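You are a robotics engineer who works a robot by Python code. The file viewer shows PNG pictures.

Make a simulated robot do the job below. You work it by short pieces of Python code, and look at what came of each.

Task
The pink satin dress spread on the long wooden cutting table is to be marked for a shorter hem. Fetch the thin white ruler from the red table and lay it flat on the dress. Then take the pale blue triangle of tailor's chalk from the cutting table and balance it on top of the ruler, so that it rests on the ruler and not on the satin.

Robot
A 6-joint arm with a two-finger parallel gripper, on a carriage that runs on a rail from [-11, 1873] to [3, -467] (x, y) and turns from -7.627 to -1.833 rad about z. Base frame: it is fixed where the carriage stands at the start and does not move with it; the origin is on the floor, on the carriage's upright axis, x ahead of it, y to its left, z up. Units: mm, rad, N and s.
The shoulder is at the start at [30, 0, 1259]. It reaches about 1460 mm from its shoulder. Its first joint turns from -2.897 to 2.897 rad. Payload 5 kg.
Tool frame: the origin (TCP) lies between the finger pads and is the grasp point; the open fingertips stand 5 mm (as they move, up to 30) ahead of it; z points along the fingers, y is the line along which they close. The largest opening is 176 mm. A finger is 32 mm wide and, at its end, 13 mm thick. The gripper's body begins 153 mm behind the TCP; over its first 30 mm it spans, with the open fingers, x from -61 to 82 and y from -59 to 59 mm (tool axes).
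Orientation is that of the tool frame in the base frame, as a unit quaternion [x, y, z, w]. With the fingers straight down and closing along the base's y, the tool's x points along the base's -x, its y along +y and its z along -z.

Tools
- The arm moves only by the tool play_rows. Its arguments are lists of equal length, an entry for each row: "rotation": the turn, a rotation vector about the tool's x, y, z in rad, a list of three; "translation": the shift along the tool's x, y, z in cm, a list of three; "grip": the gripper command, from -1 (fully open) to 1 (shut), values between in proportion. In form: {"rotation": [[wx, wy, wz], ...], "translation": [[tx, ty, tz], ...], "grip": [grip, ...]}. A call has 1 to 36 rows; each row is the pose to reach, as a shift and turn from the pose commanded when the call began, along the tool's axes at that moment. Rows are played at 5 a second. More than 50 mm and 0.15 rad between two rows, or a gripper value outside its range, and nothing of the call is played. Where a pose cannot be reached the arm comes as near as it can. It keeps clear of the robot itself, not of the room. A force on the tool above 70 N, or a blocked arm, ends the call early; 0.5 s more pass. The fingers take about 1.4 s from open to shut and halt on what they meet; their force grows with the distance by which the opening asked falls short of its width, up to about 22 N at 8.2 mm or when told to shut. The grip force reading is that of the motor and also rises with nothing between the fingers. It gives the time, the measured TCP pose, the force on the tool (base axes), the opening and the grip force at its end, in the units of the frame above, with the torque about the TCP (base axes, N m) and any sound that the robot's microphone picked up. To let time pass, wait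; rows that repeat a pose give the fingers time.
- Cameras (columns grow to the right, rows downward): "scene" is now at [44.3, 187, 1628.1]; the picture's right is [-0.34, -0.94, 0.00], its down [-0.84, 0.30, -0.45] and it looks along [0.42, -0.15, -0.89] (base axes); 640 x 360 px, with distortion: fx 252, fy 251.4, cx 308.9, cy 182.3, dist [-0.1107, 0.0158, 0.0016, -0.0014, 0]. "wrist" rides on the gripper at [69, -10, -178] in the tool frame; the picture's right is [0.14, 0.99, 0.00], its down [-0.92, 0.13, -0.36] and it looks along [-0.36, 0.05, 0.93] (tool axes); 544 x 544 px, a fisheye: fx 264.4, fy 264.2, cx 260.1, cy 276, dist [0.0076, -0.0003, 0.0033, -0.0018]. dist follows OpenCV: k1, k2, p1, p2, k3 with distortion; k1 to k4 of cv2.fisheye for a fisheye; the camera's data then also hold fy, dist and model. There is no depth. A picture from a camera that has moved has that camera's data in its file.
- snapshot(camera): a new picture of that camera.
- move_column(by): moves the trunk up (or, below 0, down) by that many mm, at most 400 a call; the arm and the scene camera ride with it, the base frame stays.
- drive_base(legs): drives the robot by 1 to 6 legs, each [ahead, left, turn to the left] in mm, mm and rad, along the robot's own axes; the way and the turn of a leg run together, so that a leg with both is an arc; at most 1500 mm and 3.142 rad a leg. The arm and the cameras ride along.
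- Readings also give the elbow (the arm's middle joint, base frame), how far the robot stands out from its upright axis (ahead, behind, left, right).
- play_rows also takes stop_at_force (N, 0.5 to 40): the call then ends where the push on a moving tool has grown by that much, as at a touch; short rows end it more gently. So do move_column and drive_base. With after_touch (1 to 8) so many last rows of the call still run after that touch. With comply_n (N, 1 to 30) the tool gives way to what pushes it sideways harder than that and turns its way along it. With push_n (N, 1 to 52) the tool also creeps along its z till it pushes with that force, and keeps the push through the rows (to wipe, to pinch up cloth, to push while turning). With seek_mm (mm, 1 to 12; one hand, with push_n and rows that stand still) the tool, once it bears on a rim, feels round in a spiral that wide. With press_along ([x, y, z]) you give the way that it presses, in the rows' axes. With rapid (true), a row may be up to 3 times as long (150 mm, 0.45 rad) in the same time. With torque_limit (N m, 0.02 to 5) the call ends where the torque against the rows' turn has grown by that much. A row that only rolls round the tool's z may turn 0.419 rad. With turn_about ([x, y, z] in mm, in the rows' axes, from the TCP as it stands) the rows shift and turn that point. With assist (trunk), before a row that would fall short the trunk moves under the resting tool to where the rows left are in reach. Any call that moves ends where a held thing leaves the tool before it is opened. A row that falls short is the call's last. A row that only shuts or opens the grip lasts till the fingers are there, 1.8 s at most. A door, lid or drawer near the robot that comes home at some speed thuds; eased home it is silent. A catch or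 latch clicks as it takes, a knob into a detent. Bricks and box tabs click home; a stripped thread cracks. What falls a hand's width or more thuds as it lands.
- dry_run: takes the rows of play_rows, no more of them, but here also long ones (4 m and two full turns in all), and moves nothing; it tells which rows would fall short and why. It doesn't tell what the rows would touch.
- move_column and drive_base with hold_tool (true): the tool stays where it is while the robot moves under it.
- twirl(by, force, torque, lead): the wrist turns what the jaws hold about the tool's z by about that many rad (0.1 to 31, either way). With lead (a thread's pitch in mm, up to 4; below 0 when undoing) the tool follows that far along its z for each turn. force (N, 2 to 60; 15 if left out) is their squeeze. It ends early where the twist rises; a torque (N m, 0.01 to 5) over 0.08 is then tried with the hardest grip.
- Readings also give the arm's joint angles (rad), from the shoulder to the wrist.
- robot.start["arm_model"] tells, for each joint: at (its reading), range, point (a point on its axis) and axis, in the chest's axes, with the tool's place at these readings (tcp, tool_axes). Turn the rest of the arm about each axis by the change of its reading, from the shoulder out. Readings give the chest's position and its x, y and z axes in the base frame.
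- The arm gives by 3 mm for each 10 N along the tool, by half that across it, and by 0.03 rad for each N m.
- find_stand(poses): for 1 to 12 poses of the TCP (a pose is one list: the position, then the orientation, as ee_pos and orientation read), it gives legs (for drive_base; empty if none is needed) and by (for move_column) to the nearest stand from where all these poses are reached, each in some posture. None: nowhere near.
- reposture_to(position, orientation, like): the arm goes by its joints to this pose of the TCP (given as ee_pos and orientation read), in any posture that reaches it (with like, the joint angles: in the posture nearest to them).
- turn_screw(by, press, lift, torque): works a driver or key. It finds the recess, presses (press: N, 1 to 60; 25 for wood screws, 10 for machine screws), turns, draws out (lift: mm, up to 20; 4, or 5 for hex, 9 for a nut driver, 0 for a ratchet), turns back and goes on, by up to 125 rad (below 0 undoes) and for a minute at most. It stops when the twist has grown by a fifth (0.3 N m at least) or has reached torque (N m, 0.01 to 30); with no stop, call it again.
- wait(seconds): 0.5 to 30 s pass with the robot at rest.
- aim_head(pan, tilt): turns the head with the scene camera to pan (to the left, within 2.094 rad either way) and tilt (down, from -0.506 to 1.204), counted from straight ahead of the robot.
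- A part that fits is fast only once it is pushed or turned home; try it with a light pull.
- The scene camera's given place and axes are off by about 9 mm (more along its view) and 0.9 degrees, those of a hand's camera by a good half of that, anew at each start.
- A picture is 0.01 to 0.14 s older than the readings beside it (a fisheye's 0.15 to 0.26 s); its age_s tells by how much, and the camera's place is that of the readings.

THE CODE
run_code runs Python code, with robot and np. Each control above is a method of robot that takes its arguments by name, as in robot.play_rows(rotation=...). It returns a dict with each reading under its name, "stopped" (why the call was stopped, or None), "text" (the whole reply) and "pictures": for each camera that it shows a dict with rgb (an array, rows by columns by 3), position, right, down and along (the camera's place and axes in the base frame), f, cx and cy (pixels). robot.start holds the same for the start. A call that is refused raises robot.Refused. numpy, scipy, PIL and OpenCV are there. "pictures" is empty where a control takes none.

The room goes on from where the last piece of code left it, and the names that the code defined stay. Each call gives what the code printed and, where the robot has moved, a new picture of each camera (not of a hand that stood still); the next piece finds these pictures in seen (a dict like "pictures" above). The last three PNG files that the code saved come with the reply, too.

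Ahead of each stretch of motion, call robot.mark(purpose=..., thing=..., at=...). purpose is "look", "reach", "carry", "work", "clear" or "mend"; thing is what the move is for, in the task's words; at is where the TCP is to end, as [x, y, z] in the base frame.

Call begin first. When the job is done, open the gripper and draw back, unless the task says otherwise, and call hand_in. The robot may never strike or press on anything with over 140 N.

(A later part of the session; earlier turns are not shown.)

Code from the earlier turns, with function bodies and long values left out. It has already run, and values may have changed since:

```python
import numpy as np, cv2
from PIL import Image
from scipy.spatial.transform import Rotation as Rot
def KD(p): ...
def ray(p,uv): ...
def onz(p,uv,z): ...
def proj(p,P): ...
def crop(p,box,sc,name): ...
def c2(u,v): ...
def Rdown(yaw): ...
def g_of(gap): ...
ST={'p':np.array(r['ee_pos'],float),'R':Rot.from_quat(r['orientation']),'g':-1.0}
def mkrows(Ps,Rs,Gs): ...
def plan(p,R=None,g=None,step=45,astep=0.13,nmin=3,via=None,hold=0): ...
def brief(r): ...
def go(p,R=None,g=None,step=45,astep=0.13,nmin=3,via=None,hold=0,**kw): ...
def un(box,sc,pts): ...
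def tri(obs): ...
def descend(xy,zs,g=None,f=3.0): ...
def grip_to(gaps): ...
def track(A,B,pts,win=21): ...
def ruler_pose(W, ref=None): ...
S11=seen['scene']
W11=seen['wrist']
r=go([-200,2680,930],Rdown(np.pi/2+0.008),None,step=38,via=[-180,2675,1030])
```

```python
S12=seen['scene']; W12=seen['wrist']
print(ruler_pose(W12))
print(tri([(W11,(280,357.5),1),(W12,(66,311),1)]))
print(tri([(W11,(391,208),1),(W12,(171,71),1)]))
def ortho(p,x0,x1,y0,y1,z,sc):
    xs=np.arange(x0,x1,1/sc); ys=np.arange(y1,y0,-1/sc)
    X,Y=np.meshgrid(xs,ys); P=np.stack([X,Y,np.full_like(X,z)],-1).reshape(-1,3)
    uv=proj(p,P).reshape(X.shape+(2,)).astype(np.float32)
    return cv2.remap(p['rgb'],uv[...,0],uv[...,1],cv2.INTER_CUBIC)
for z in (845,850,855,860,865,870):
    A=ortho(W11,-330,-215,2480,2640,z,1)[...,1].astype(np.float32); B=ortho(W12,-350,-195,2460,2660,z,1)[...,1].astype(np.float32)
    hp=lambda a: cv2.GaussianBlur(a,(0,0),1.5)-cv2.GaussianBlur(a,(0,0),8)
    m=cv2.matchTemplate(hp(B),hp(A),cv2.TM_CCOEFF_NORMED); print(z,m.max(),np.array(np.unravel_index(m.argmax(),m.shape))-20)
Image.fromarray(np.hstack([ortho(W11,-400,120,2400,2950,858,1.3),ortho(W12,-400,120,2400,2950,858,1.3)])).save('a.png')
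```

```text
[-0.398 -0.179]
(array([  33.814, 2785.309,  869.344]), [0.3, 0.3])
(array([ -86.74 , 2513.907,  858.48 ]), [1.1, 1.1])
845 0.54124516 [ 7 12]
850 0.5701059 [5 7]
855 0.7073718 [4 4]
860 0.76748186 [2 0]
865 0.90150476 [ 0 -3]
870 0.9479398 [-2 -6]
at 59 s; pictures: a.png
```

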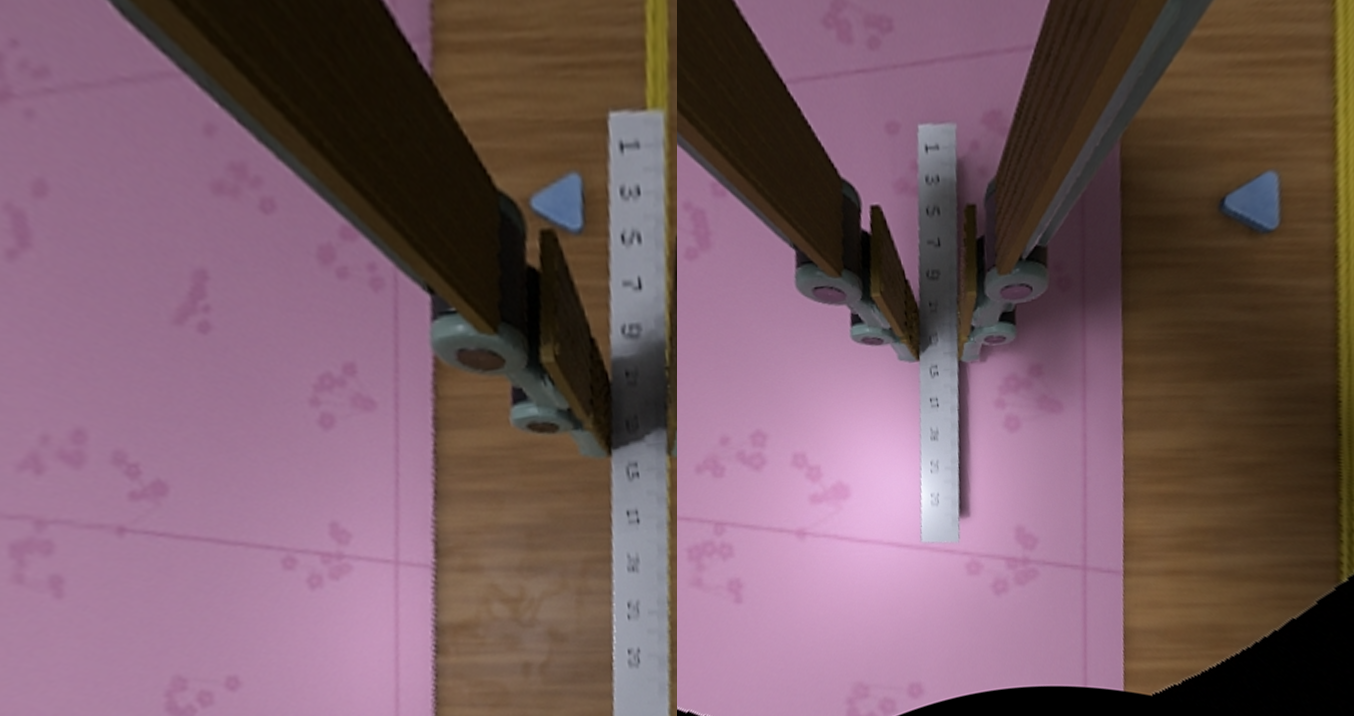

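```python
robot.mark(purpose="carry",thing="thin white ruler",at=[-200,2680,890])
r=descend([-200,2680],[926,921,916,911,906,902,899]+list(np.arange(897,876,-1.2)),f=2.5)
```

```text
STOPPED stopped in row 13: the force on the tool changed by as much as was asked; the commanded pose now lies on the row's line, as far along as the tool got
clock: 62.1
ee_pos: [-198.6, 2680.5, 891.9]
orientation: [0.711, -0.704, 0.0, 0.001]
contact_force: [0.4, -0.3, 1.8]
wrist_torque: [0.0, -0.03, -0.01]
finger_gap: 24.4
grasp_force: 1.9
joint angles: [-0.211, 0.96, 0.0, 1.606, 0.0, 0.576, 0.213]
elbow: [-135.9, 2394.9, 1593.9]
joints allow a turn about the tool's z of: [2.793, -3.142]
robot x, y, heading: [-8.3, 1821.9, 1.584]
stopped in row 13: the force on the tool changed by as much as was asked; the commanded pose now lies on the row's line, as far along as the tool got
at 62 s; pictures: scene, wrist
```

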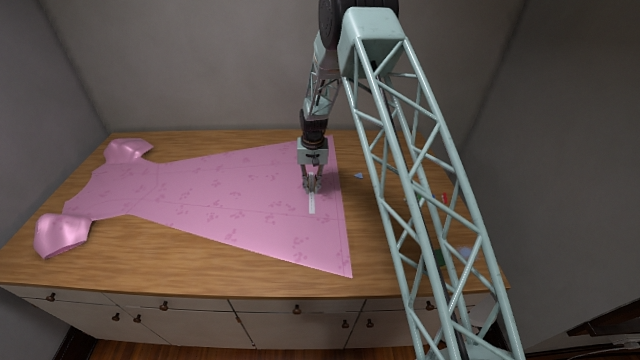

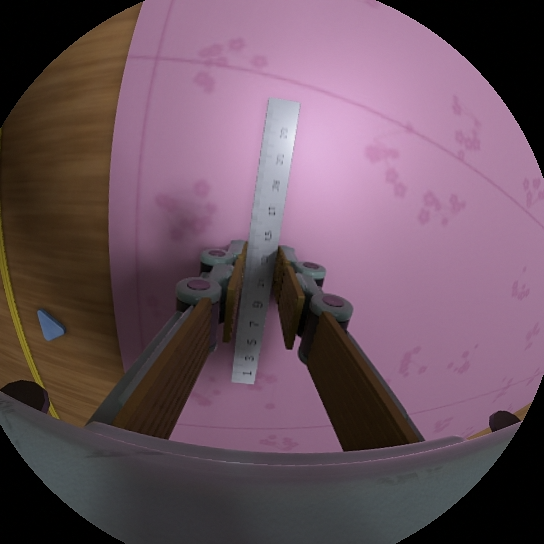

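```python
W13=seen['wrist']
def chalk_outline(W,z,c=(32,2786),half=45,sc=8):
    o=ortho(W,c[0]-half,c[0]+half,c[1]-half,c[1]+half,z,sc); f=cv2.GaussianBlur(o.astype(np.float32),(0,0),2)
    d=f[...,2]-f[...,0]; ctr=np.percentile(d,95); bg=np.median(d)
    m=(d>(ctr+bg)/2).astype(np.uint8)
    cs,_=cv2.findContours(m,cv2.RETR_EXTERNAL,cv2.CHAIN_APPROX_NONE); k=max(cs,key=cv2.contourArea)
    P=np.stack([c[0]-half+k[:,0,0]/sc,c[1]+half-k[:,0,1]/sc],1)
    M=cv2.moments(k); cen=np.array([c[0]-half+M['m10']/M['m00']/sc,c[1]+half-M['m01']/M['m00']/sc])
    _,T=cv2.minEnclosingTriangle((P-cen).astype(np.float32).reshape(-1,1,2)); T=T.reshape(3,2)+cen
    e=T-np.roll(T,1,0)
    print('cen',cen,'x',P[:,0].min(),P[:,0].max(),'y',P[:,1].min(),P[:,1].max(),'\ntri',T.ravel(),'ang',np.degrees(np.arctan2(e[:,1],e[:,0]))%180)
    o=np.clip(o*1.4,0,255).astype(np.uint8); cv2.drawContours(o,[k],-1,(255,255,0),1); return o,P,cen
Image.fromarray(np.hstack([chalk_outline(W,869)[0] for W in (W11,W13)])).save('a.png')
```

```text
cen [  34.469 2785.257] x 11.25 50.125 y 2763.5 2807.5 
tri [   3.026 2784.644   48.928 2812.633   50.724 2757.856] ang [150.681  31.373  91.878]
cen [  33.237 2788.098] x 6.875 51.0 y 2766.5 2811.75 
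tri [  51.918 2758.839   -1.134 2786.122   49.544 2816.6  ] ang [ 92.353 152.784  31.023]
at 62 s; pictures: a.png
```

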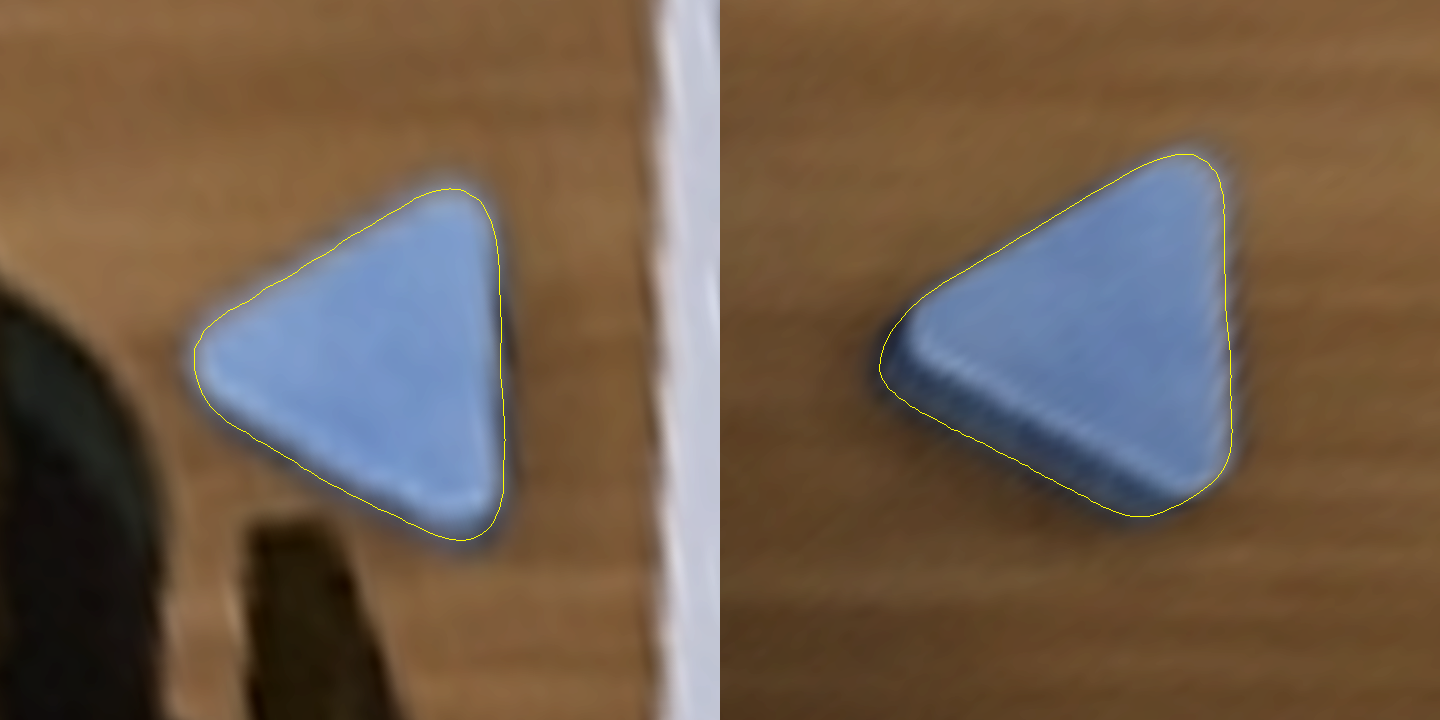

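```python
P_rel=ST['p'].copy()
robot.mark(purpose="clear",thing="thin white ruler",at=(P_rel+[0,0,12]).tolist())
dz=[0.3,0.8,1.0,1.5,5,12]; gp=[29,34,38,38,38,38]
rows=mkrows([P_rel+[0,0,d] for d in dz],[ST['R']]*len(dz),[g_of(x) for x in gp])
r=robot.play_rows(**rows); brief(r); ST.update(p=P_rel+[0,0,dz[-1]],g=g_of(38))
W14=robot.snapshot(camera='wrist')['pictures']['wrist']
if not r['stopped']:
    robot.mark(purpose="reach",thing="pale blue triangle of tailor's chalk",at=[28,2788,893])
    r=go([28,2788,920],Rdown(np.pi/2+0.033),g_of(56),step=40,via=[-80,2735,1020])
```

```text
clock: 63.9
ee_pos: [-199.4, 2680.0, 903.4]
orientation: [0.711, -0.704, -0.001, 0.0]
contact_force: [0.7, 0.2, 0.5]
wrist_torque: [0.01, 0.01, 0.01]
finger_gap: 38.2
grasp_force: 0.0
joint angles: [-0.211, 0.946, 0.0, 1.611, 0.0, 0.585, 0.213]
elbow: [-135.9, 2385.2, 1601.1]
joints allow a turn about the tool's z of: [2.793, -3.142]
robot x, y, heading: [-8.3, 1821.9, 1.584]
clock: 66.3
ee_pos: [27.1, 2788.3, 919.5]
orientation: [0.718, -0.696, -0.001, 0.003]
contact_force: [0.1, 0.1, -0.9]
wrist_torque: [0.03, 0.05, 0.01]
finger_gap: 55.2
grasp_force: 0.1
joint angles: [0.056, 1.025, 0.0, 1.344, 0.007, 0.775, -0.075]
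elbow: [14.6, 2429.7, 1559.4]
joints allow a turn about the tool's z of: [2.967, -2.793]
robot x, y, heading: [-8.2, 1821.9, 1.584]
at 66 s; pictures: scene, wrist
```

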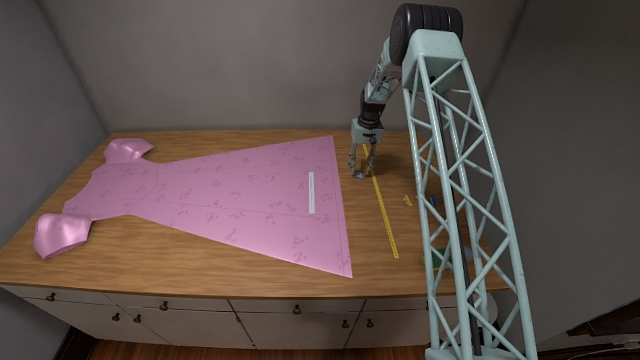

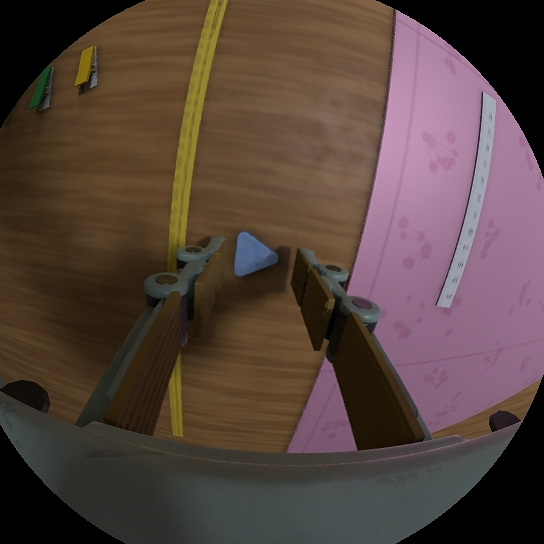

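```python
W15=seen['wrist']
o,P,cen=chalk_outline(W15,869)
Image.fromarray(o).save('a.png')
Image.fromarray(np.clip(cv2.resize(W15['rgb'][220:310,200:320],None,fx=9,fy=9,interpolation=cv2.INTER_CUBIC)*2.0,0,255).astype(np.uint8)).save('b.png')
tips=un((200,220),9,[(355,183),(318,520),(772,245),(722,570)])
T=onz(W15,tips,W15['position'][2]-208); print(T,T.mean(0),W15['position'])
d=T[0]+T[1]-T[2]-T[3]; print(np.degrees(np.arctan2(d[1],d[0])))
```

```text
cen [  35.424 2786.779] x 11.875 50.875 y 2765.625 2808.375 
tri [  49.868 2813.768   51.29  2761.149    4.757 2785.745] ang [ 31.849  91.548 152.14 ]
[[  47.853 2769.57   889.3  ]
 [  46.687 2802.298  889.3  ]
 [   9.83  2768.999  889.3  ]
 [   8.201 2801.015  889.3  ]] [  28.143 2785.471  889.3  ] [  40.3 2718.6 1097.3]
1.388586110423338
at 66 s; pictures: a.png, b.png
```

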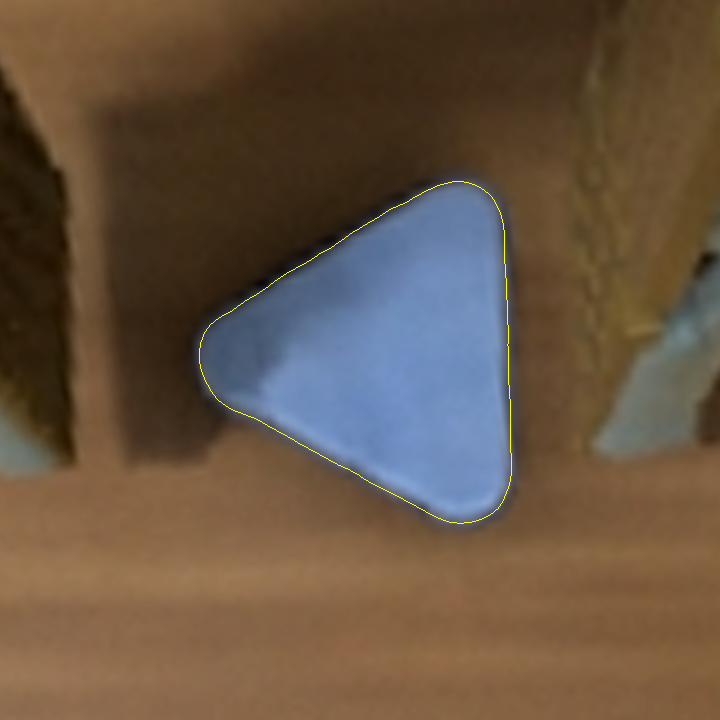

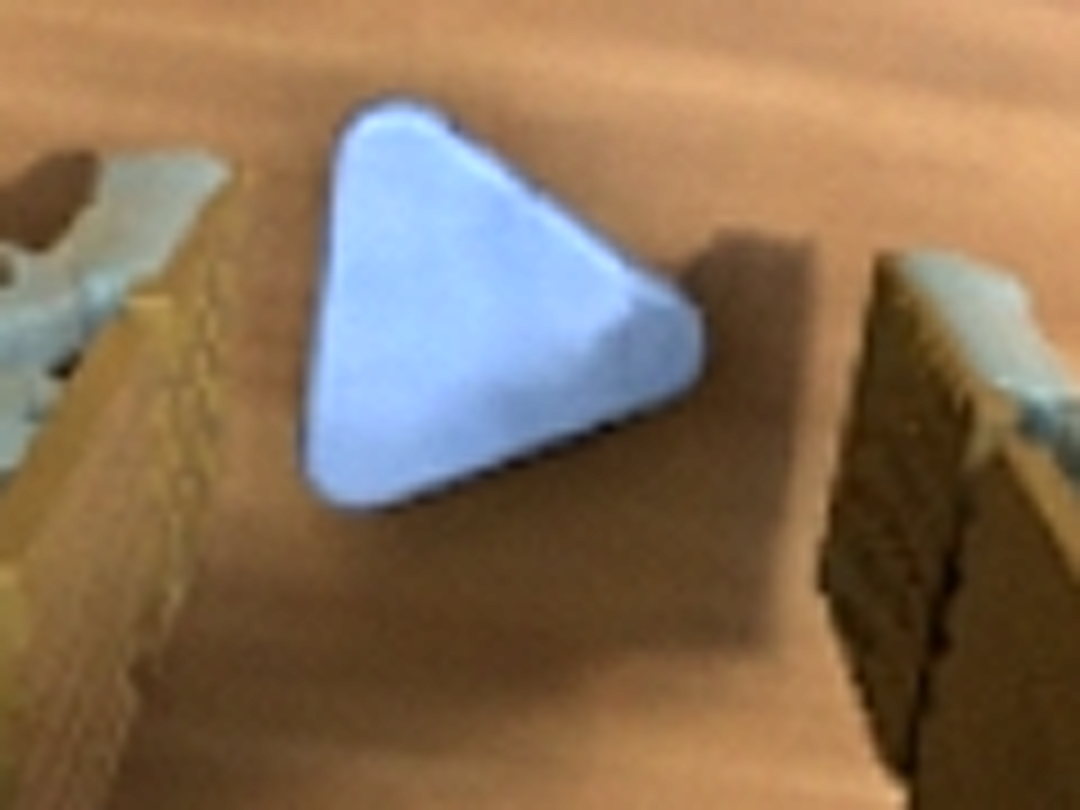

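```python
robot.mark(purpose="reach",thing="pale blue triangle of tailor's chalk",at=[31,2789,891.5])
r=descend([31,2789],[916,911,906,901,897,894.5,893,892,891.5],g=g_of(52),f=2.5)
r=grip_to([47,43,39.5,36,36,36])
```

```text
clock: 68.5
ee_pos: [29.0, 2789.4, 891.8]
orientation: [0.719, -0.695, 0.001, 0.0]
contact_force: [0.2, 0.3, 0.2]
wrist_torque: [0.01, -0.02, 0.01]
finger_gap: 52.6
grasp_force: 0.0
joint angles: [0.056, 1.056, 0.0, 1.339, -0.003, 0.747, -0.075]
elbow: [18.2, 2436.8, 1542.4]
joints allow a turn about the tool's z of: [2.967, -2.793]
robot x, y, heading: [-8.3, 1821.9, 1.584]
clock: 70.0
ee_pos: [29.5, 2789.3, 891.8]
orientation: [0.719, -0.695, 0.001, 0.0]
contact_force: [-0.1, -0.4, 0.1]
mean force: [-0.06, 0.05, 0.0]
wrist_torque: [0.0, -0.01, 0.03]
finger_gap: 39.5
grasp_force: 7.9
joint angles: [0.056, 1.056, 0.0, 1.339, -0.002, 0.747, -0.077]
elbow: [18.2, 2436.8, 1542.4]
joints allow a turn about the tool's z of: [2.967, -2.793]
robot x, y, heading: [-8.3, 1821.9, 1.584]
at 70 s; pictures: scene, wrist
```

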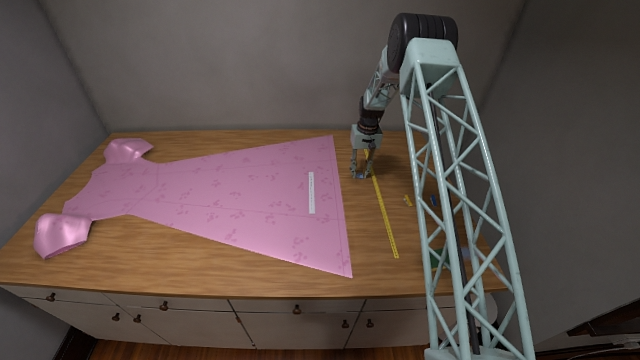

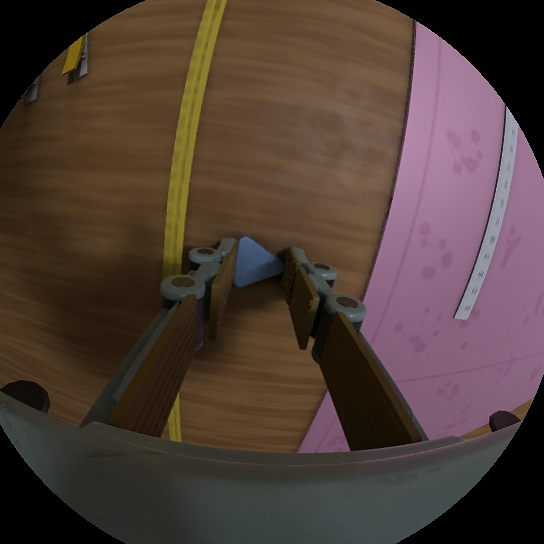

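```python
W16=seen['wrist']
robot.mark(purpose="carry",thing="pale blue triangle of tailor's chalk",at=[-203.5,2680,895])
r=go([-203.5,2680,912],Rdown(np.pi/2+0.008),None,step=36,via=[-60,2745,1020],hold=1)
```

```text
STOPPED stopped in row 7: the held thing left the tool; the commanded pose is now the measured one
clock: 71.8
ee_pos: [-88.3, 2733.4, 961.3]
orientation: [0.716, -0.698, 0.002, -0.003]
contact_force: [0.7, 0.4, 0.4]
wrist_torque: [0.0, 0.05, -0.01]
finger_gap: 36.4
grasp_force: 0.0
joint angles: [-0.077, 0.918, 0.0, 1.506, -0.01, 0.716, 0.073]
elbow: [-57.6, 2391.3, 1617.3]
joints allow a turn about the tool's z of: [2.793, -2.967]
robot x, y, heading: [-8.3, 1821.9, 1.584]
stopped in row 7: the held thing left the tool; the commanded pose is now the measured one
at 72 s; pictures: scene, wrist
```

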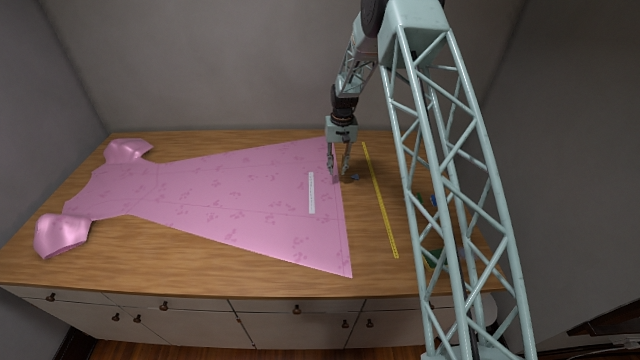

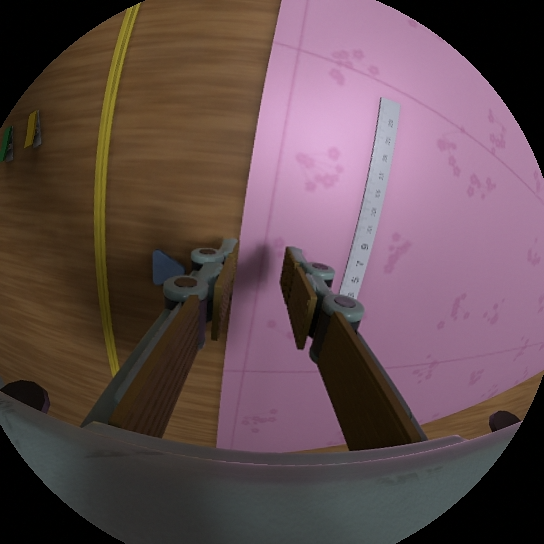

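```python
W17=seen['wrist']; S17=seen['scene']
print(onz(W17,[(165,268)],865))
o,P,cen=chalk_outline(W17,865,c=(18,2775))
o2,_,_=chalk_outline(W16,865)
Image.fromarray(np.clip(np.hstack([o,o2])*1.3,0,255).astype(np.uint8)).save('a.png')
hp=lambda a: cv2.GaussianBlur(a,(0,0),2)-cv2.GaussianBlur(a,(0,0),12)
def shift(A,B,box,z,m=10,sc=2):
    x0,x1,y0,y1=box
    a=np.log(ortho(A,x0-m,x1+m,y0-m,y1+m,z,sc)[...,1].astype(np.float32)+5); b=np.log(ortho(B,x0-m,x1+m,y0-m,y1+m,z,sc)[...,1].astype(np.float32)+5)
    c=cv2.matchTemplate(hp(b),hp(a)[m*sc:-m*sc,m*sc:-m*sc],cv2.TM_CCOEFF_NORMED)
    c=cv2.resize(c,None,fx=5,fy=5,interpolation=cv2.INTER_CUBIC); i,j=np.unravel_index(c.argmax(),c.shape)
    return round(float(c.max()),2),((j-2)/5/sc-m,-((i-2)/5/sc-m))
Image.fromarray(np.clip(np.vstack([ortho(W,-180,140,2620,2830,862,3) for W in (W13,W16)])*1.3,0,255).astype(np.uint8)).save('b.png')
crop(W16,(350,180,430,260),12,'c.png')
```

```text
[[  16.42  2777.536  865.   ]]
cen [  16.943 2777.468] x -7.875 33.25 y 2756.0 2800.25 
tri [  33.562 2750.91   -16.044 2776.366   32.439 2806.511] ang [ 91.157 152.835  31.872]
cen [  35.396 2789.314] x 12.0 50.875 y 2767.75 2811.5 
tri [   4.601 2788.911   49.54  2815.71    51.648 2762.419] ang [150.616  30.809  92.265]
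at 72 s; pictures: a.png, b.png, c.png
```

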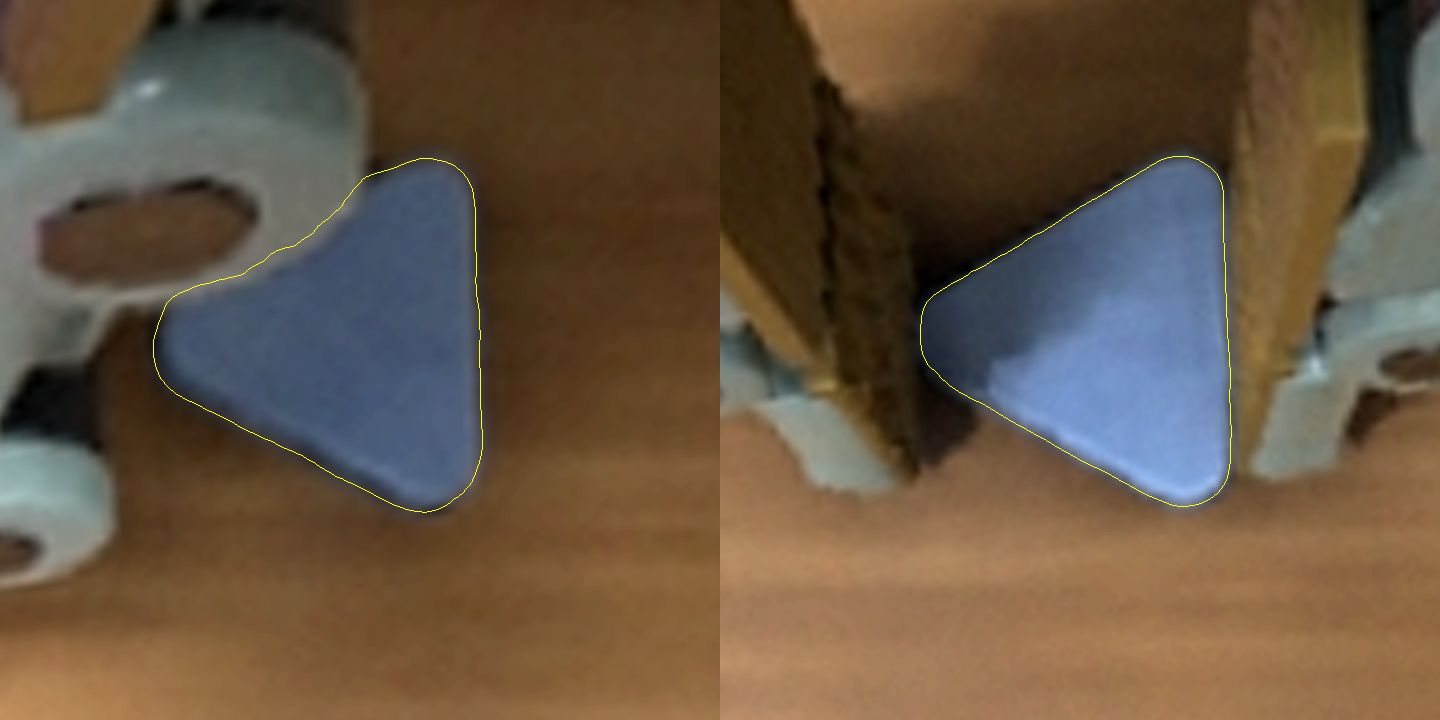

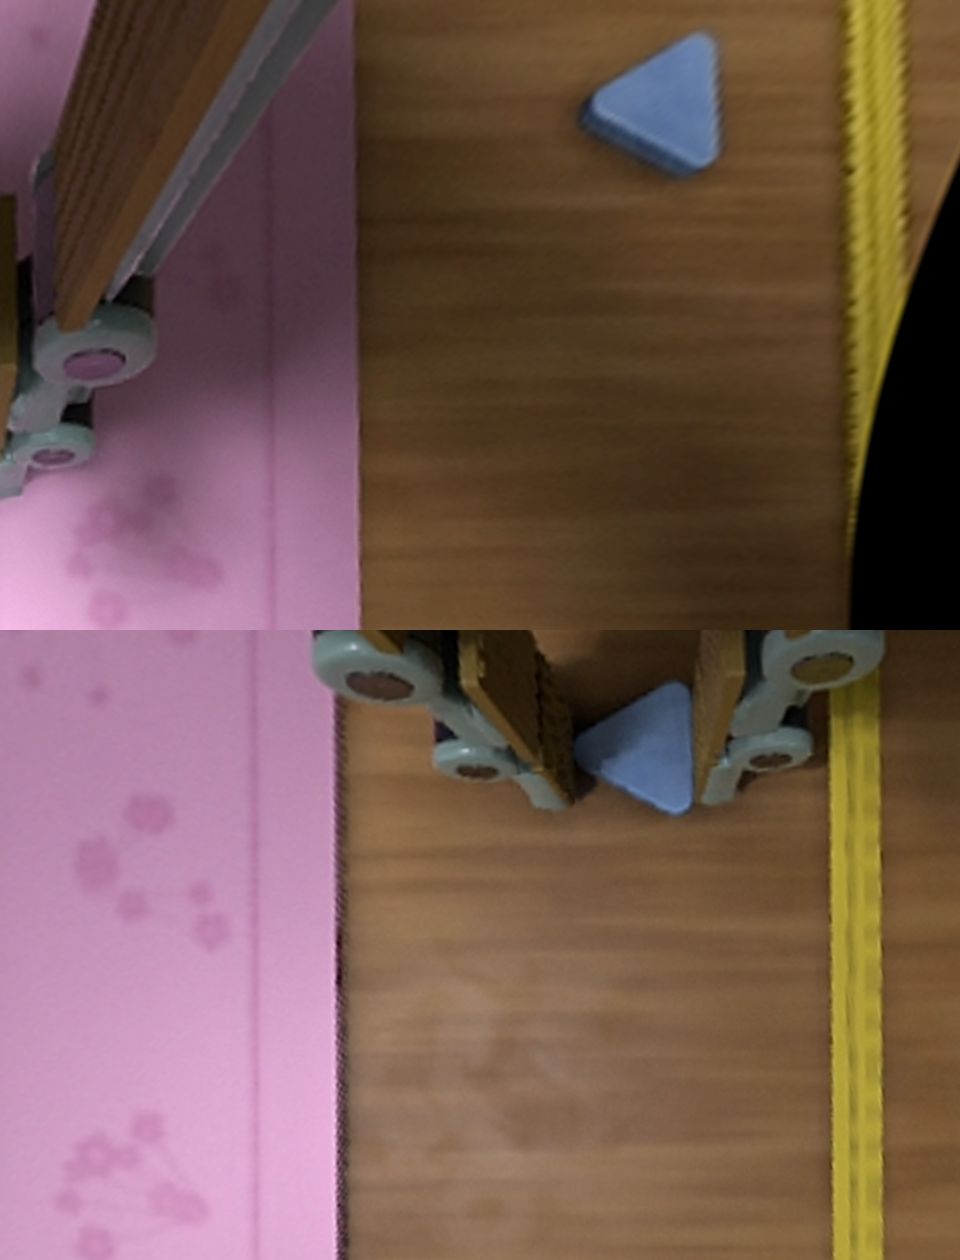

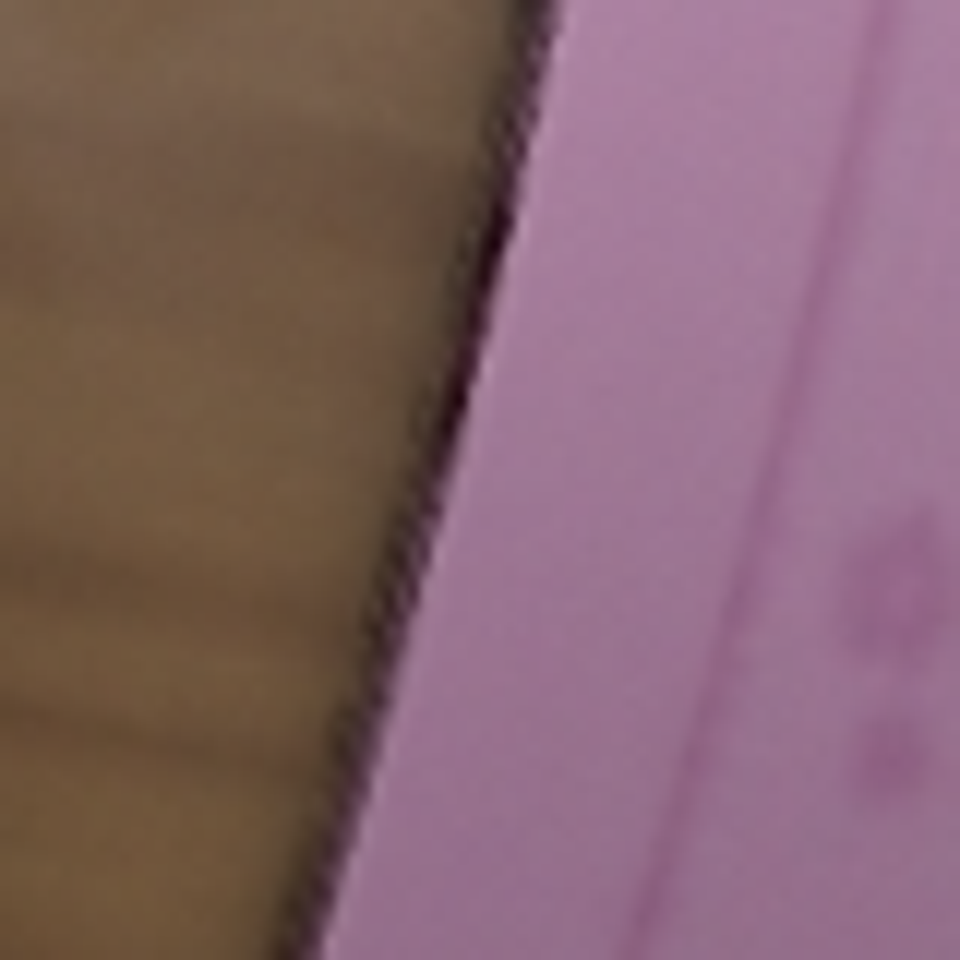

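```python
robot.mark(purpose="mend",thing="pale blue triangle of tailor's chalk",at=[12.5,2779,887])
r=go([12.5,2779,903],Rdown(np.pi/2+0.028),g_of(54),step=32,via=[10,2778,950],hold=1)
W18=robot.snapshot(camera='wrist')['pictures']['wrist']
o,P,cen=chalk_outline(W18,864,c=(18,2778))
T=onz(W18,tips,W18['position'][2]-208); print(T.mean(0))
Image.fromarray(o).save('a.png')
```

```text
clock: 74.2
ee_pos: [13.3, 2779.1, 902.3]
orientation: [0.716, -0.698, -0.003, 0.001]
contact_force: [0.2, -0.4, 0.7]
wrist_torque: [0.04, -0.02, 0.0]
finger_gap: 54.4
grasp_force: 0.0
joint angles: [0.04, 1.03, 0.0, 1.379, 0.007, 0.728, -0.059]
elbow: [5.0, 2431.6, 1556.2]
joints allow a turn about the tool's z of: [2.967, -2.967]
robot x, y, heading: [-8.3, 1821.9, 1.584]
cen [  14.506 2778.571] x -9.625 30.0 y 2757.0 2800.625 
tri [  29.591 2806.611   30.202 2752.829  -16.596 2777.082] ang [ 32.593  90.651 152.605]
[  13.645 2777.515  871.6  ]
at 74 s; pictures: scene, wrist, a.png
```

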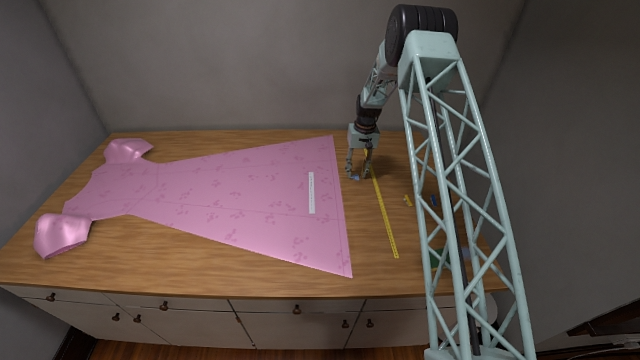

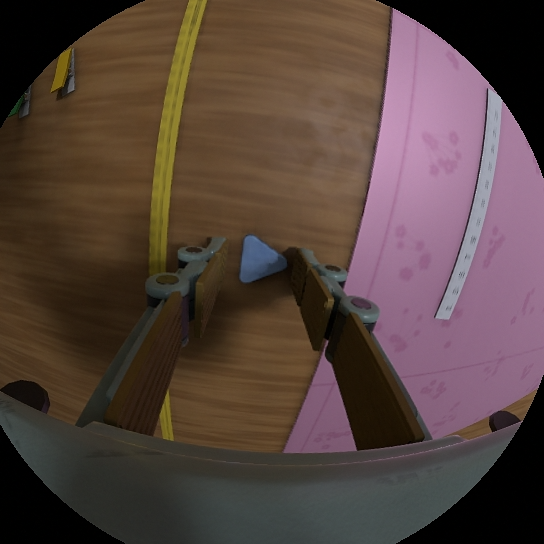

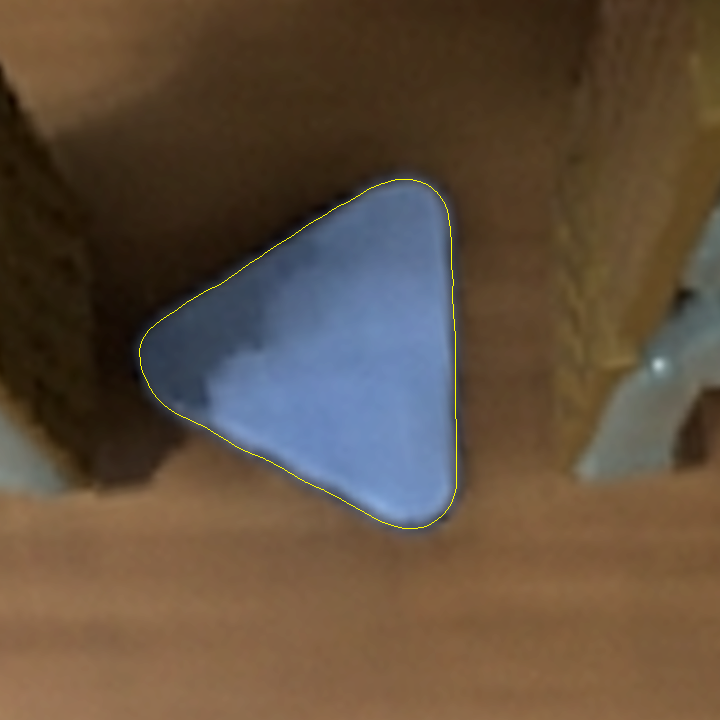

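```python
robot.mark(purpose="mend",thing="pale blue triangle of tailor's chalk",at=[9.4,2780,886])
r=descend([9.4,2780],[901,898.5,896,893]+list(np.arange(891,876,-1.2)),f=2.5)
```

```text
STOPPED stopped in row 7: the force on the tool changed by as much as was asked; the commanded pose now lies on the row's line, as far along as the tool got
clock: 76.1
ee_pos: [10.0, 2781.2, 890.4]
orientation: [0.716, -0.698, -0.002, 0.001]
contact_force: [-1.2, -0.5, -0.7]
wrist_torque: [-0.01, -0.03, 0.01]
finger_gap: 54.2
grasp_force: 0.0
joint angles: [0.037, 1.045, 0.0, 1.372, 0.007, 0.719, -0.054]
elbow: [3.8, 2433.0, 1544.2]
joints allow a turn about the tool's z of: [2.967, -2.967]
robot x, y, heading: [-8.3, 1821.9, 1.584]
stopped in row 7: the force on the tool changed by as much as was asked; the commanded pose now lies on the row's line, as far along as the tool got
at 76 s; pictures: scene, wrist
```

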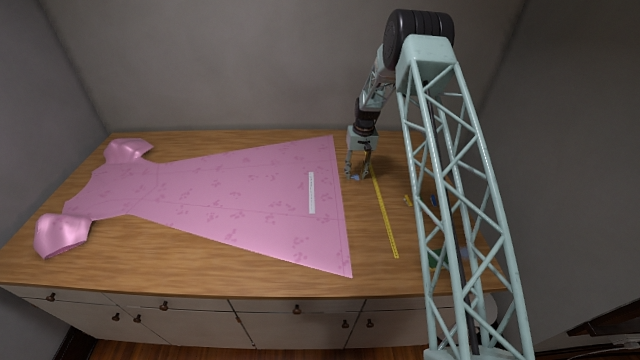

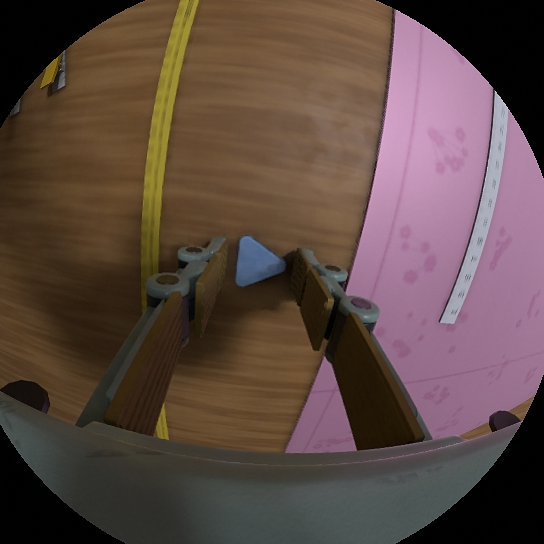

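```python
W19=seen['wrist']
def z(W,g=2.6): return np.clip(cv2.resize(W['rgb'][238:278,270:315],None,fx=16,fy=16,interpolation=cv2.INTER_CUBIC)*g,0,255).astype(np.uint8)
Image.fromarray(np.vstack([np.hstack([z(W15),z(W18)]),np.hstack([z(W16),z(W19)])])).save('a.png')
Image.fromarray(np.clip(np.hstack([cv2.resize(W13['rgb'][303:347,29:73],None,fx=16,fy=16,interpolation=cv2.INTER_CUBIC),cv2.resize(W12['rgb'][288:332,45:89],None,fx=16,fy=16,interpolation=cv2.INTER_CUBIC)])*2.,0,255).astype(np.uint8)).save('b.png')
for W in (W15,W18,W16,W19): print(W['position'])
```

```text
[  40.3 2718.6 1097.3]
[  25.2 2709.  1079.6]
[  42.1 2721.6 1068.6]
[  21.2 2710.3 1067.5]
at 76 s; pictures: a.png, b.png
```

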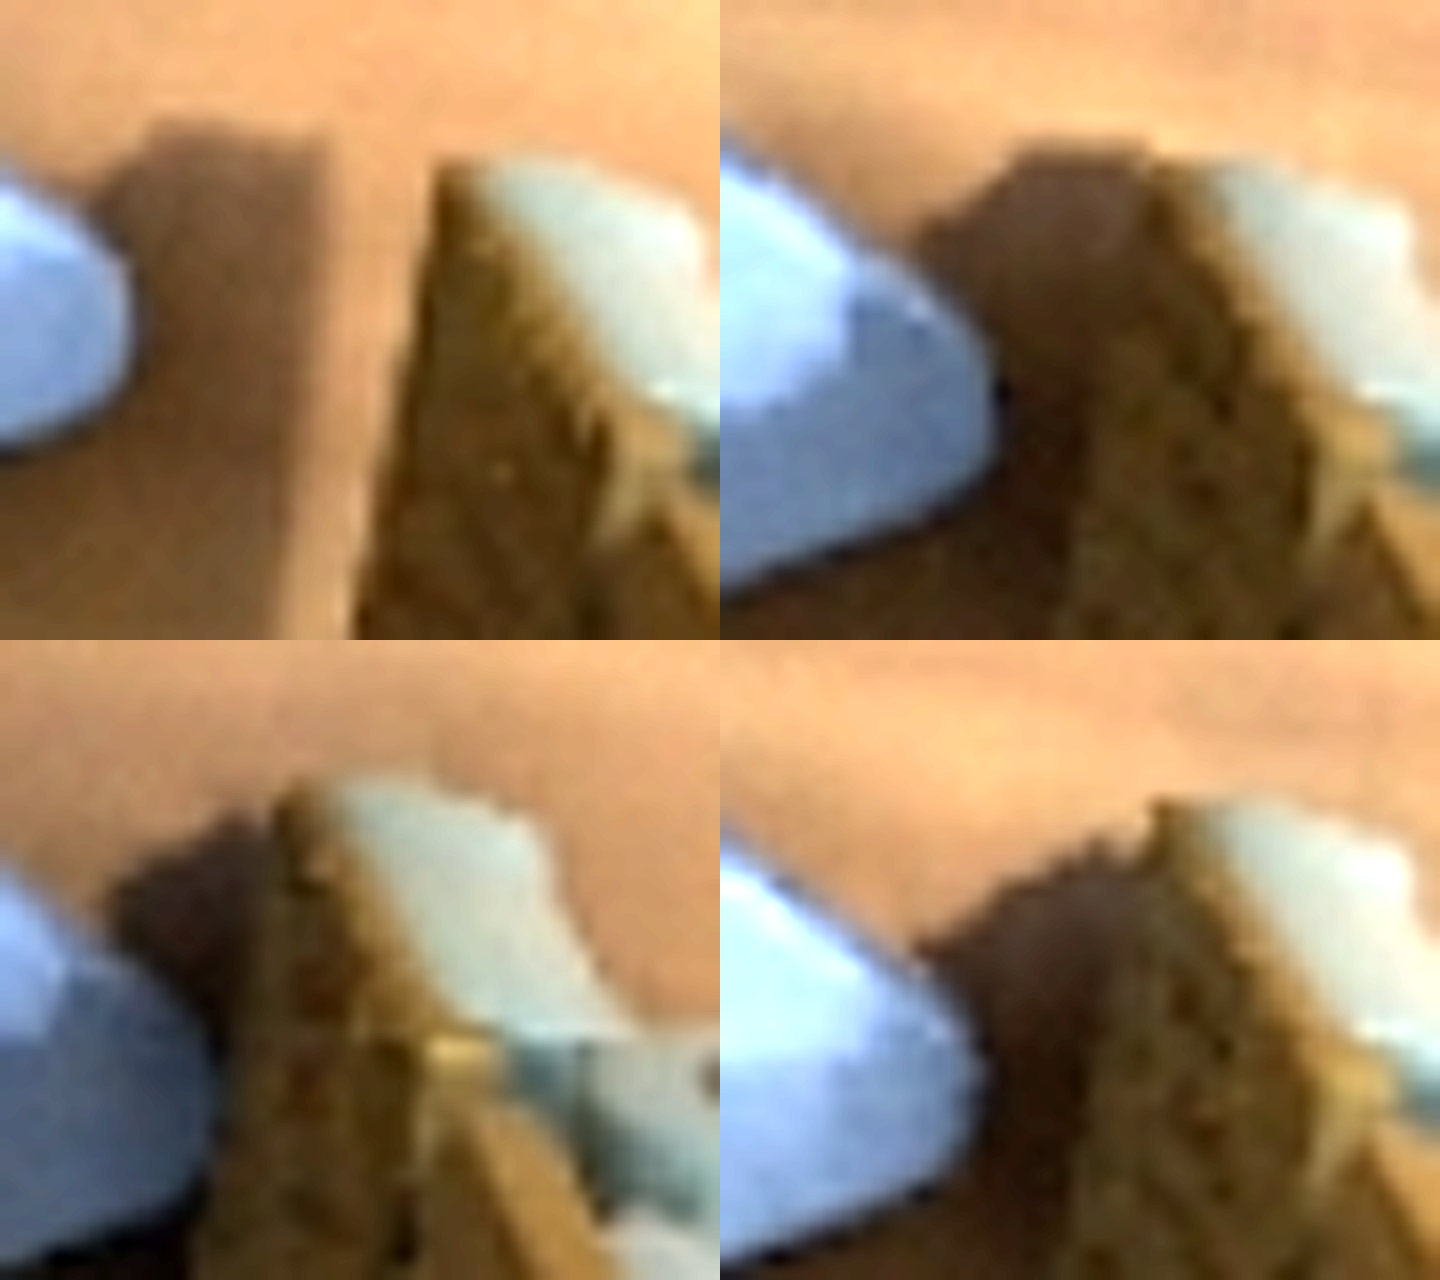

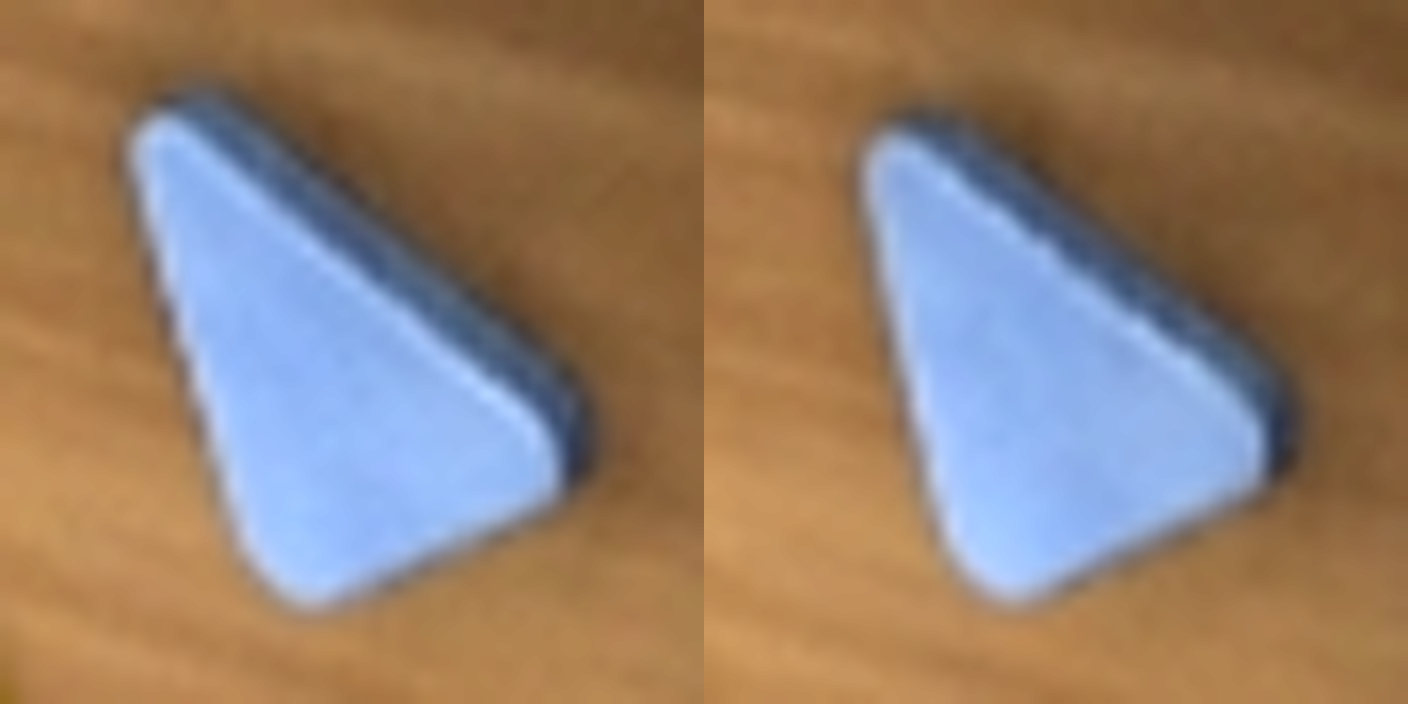

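```python
robot.mark(purpose="mend",thing="pale blue triangle of tailor's chalk",at=[9.6,2780.5,889])
p=ST['p'].copy()
r=descend(p[:2],list(p[2]-0.7*np.arange(1,14)),f=4)
```

```text
STOPPED stopped in row 5: the force on the tool changed by as much as was asked; the commanded pose now lies on the row's line, as far along as the tool got
clock: 77.6
ee_pos: [10.1, 2781.1, 890.4]
orientation: [0.716, -0.698, -0.002, 0.001]
contact_force: [0.1, 0.4, 0.8]
wrist_torque: [-0.01, -0.01, 0.02]
finger_gap: 54.2
grasp_force: 0.1
joint angles: [0.037, 1.045, 0.0, 1.372, 0.005, 0.719, -0.054]
elbow: [3.8, 2433.0, 1544.2]
joints allow a turn about the tool's z of: [2.967, -2.967]
robot x, y, heading: [-8.3, 1821.9, 1.584]
stopped in row 5: the force on the tool changed by as much as was asked; the commanded pose now lies on the row's line, as far along as the tool got
at 78 s; pictures: scene, wrist
```

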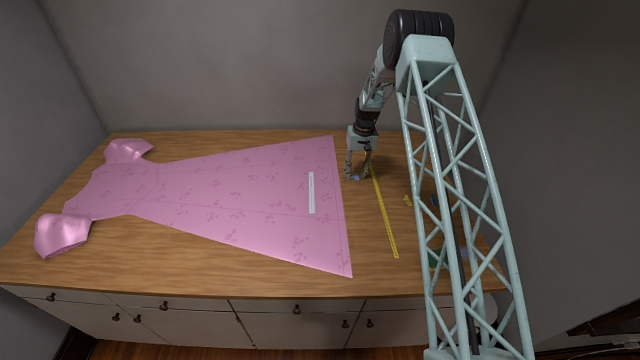

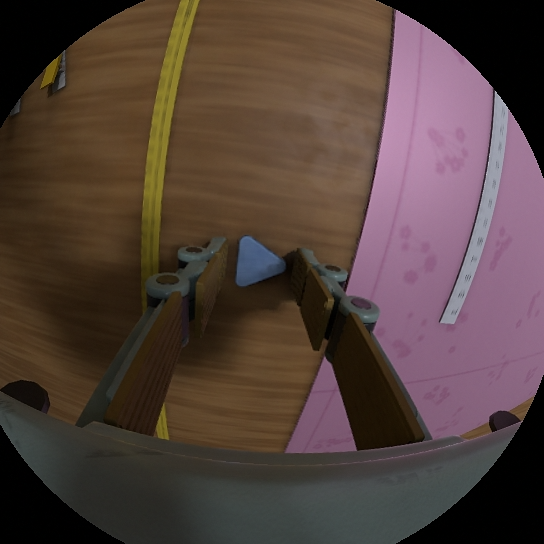

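```python
robot.mark(purpose="mend",thing="pale blue triangle of tailor's chalk",at=[10,2781,900])
r=grip_to([49,45,41.6,38.3,38.3,38.3])
W20=robot.snapshot(camera='wrist')['pictures']['wrist']
P_gr=ST['p'].copy()
r=go(P_gr+[0,0,10],step=3,hold=2)
W21=robot.snapshot(camera='wrist')['pictures']['wrist']
def z2(W,g=2.0): return np.clip(cv2.resize(W['rgb'][225:300,220:305],None,fx=8,fy=8,interpolation=cv2.INTER_CUBIC)*g,0,255).astype(np.uint8)
Image.fromarray(np.vstack([np.hstack([z2(W16),z2(W19)]),np.hstack([z2(W20),z2(W21)])])).save('a.png')
```

```text
clock: 79.1
ee_pos: [10.2, 2781.0, 890.4]
orientation: [0.716, -0.698, -0.002, 0.001]
contact_force: [0.5, 0.3, 0.4]
mean force: [0.05, 0.04, 0.34]
wrist_torque: [0.0, 0.02, -0.02]
finger_gap: 39.9
grasp_force: 1.7
joint angles: [0.037, 1.045, 0.0, 1.372, 0.005, 0.719, -0.054]
elbow: [3.8, 2433.0, 1544.2]
joints allow a turn about the tool's z of: [2.967, -2.967]
robot x, y, heading: [-8.3, 1821.9, 1.584]
clock: 80.8
ee_pos: [10.1, 2780.8, 899.1]
orientation: [0.716, -0.698, -0.002, 0.001]
contact_force: [-0.4, -0.6, -0.6]
mean force: [-0.07, 0.02, 0.42]
wrist_torque: [0.03, -0.01, -0.01]
finger_gap: 39.9
grasp_force: 3.4
joint angles: [0.037, 1.035, 0.0, 1.375, 0.005, 0.73, -0.054]
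elbow: [3.9, 2431.4, 1552.8]
joints allow a turn about the tool's z of: [2.967, -2.967]
robot x, y, heading: [-8.3, 1821.9, 1.584]
at 81 s; pictures: scene, wrist, a.png
```

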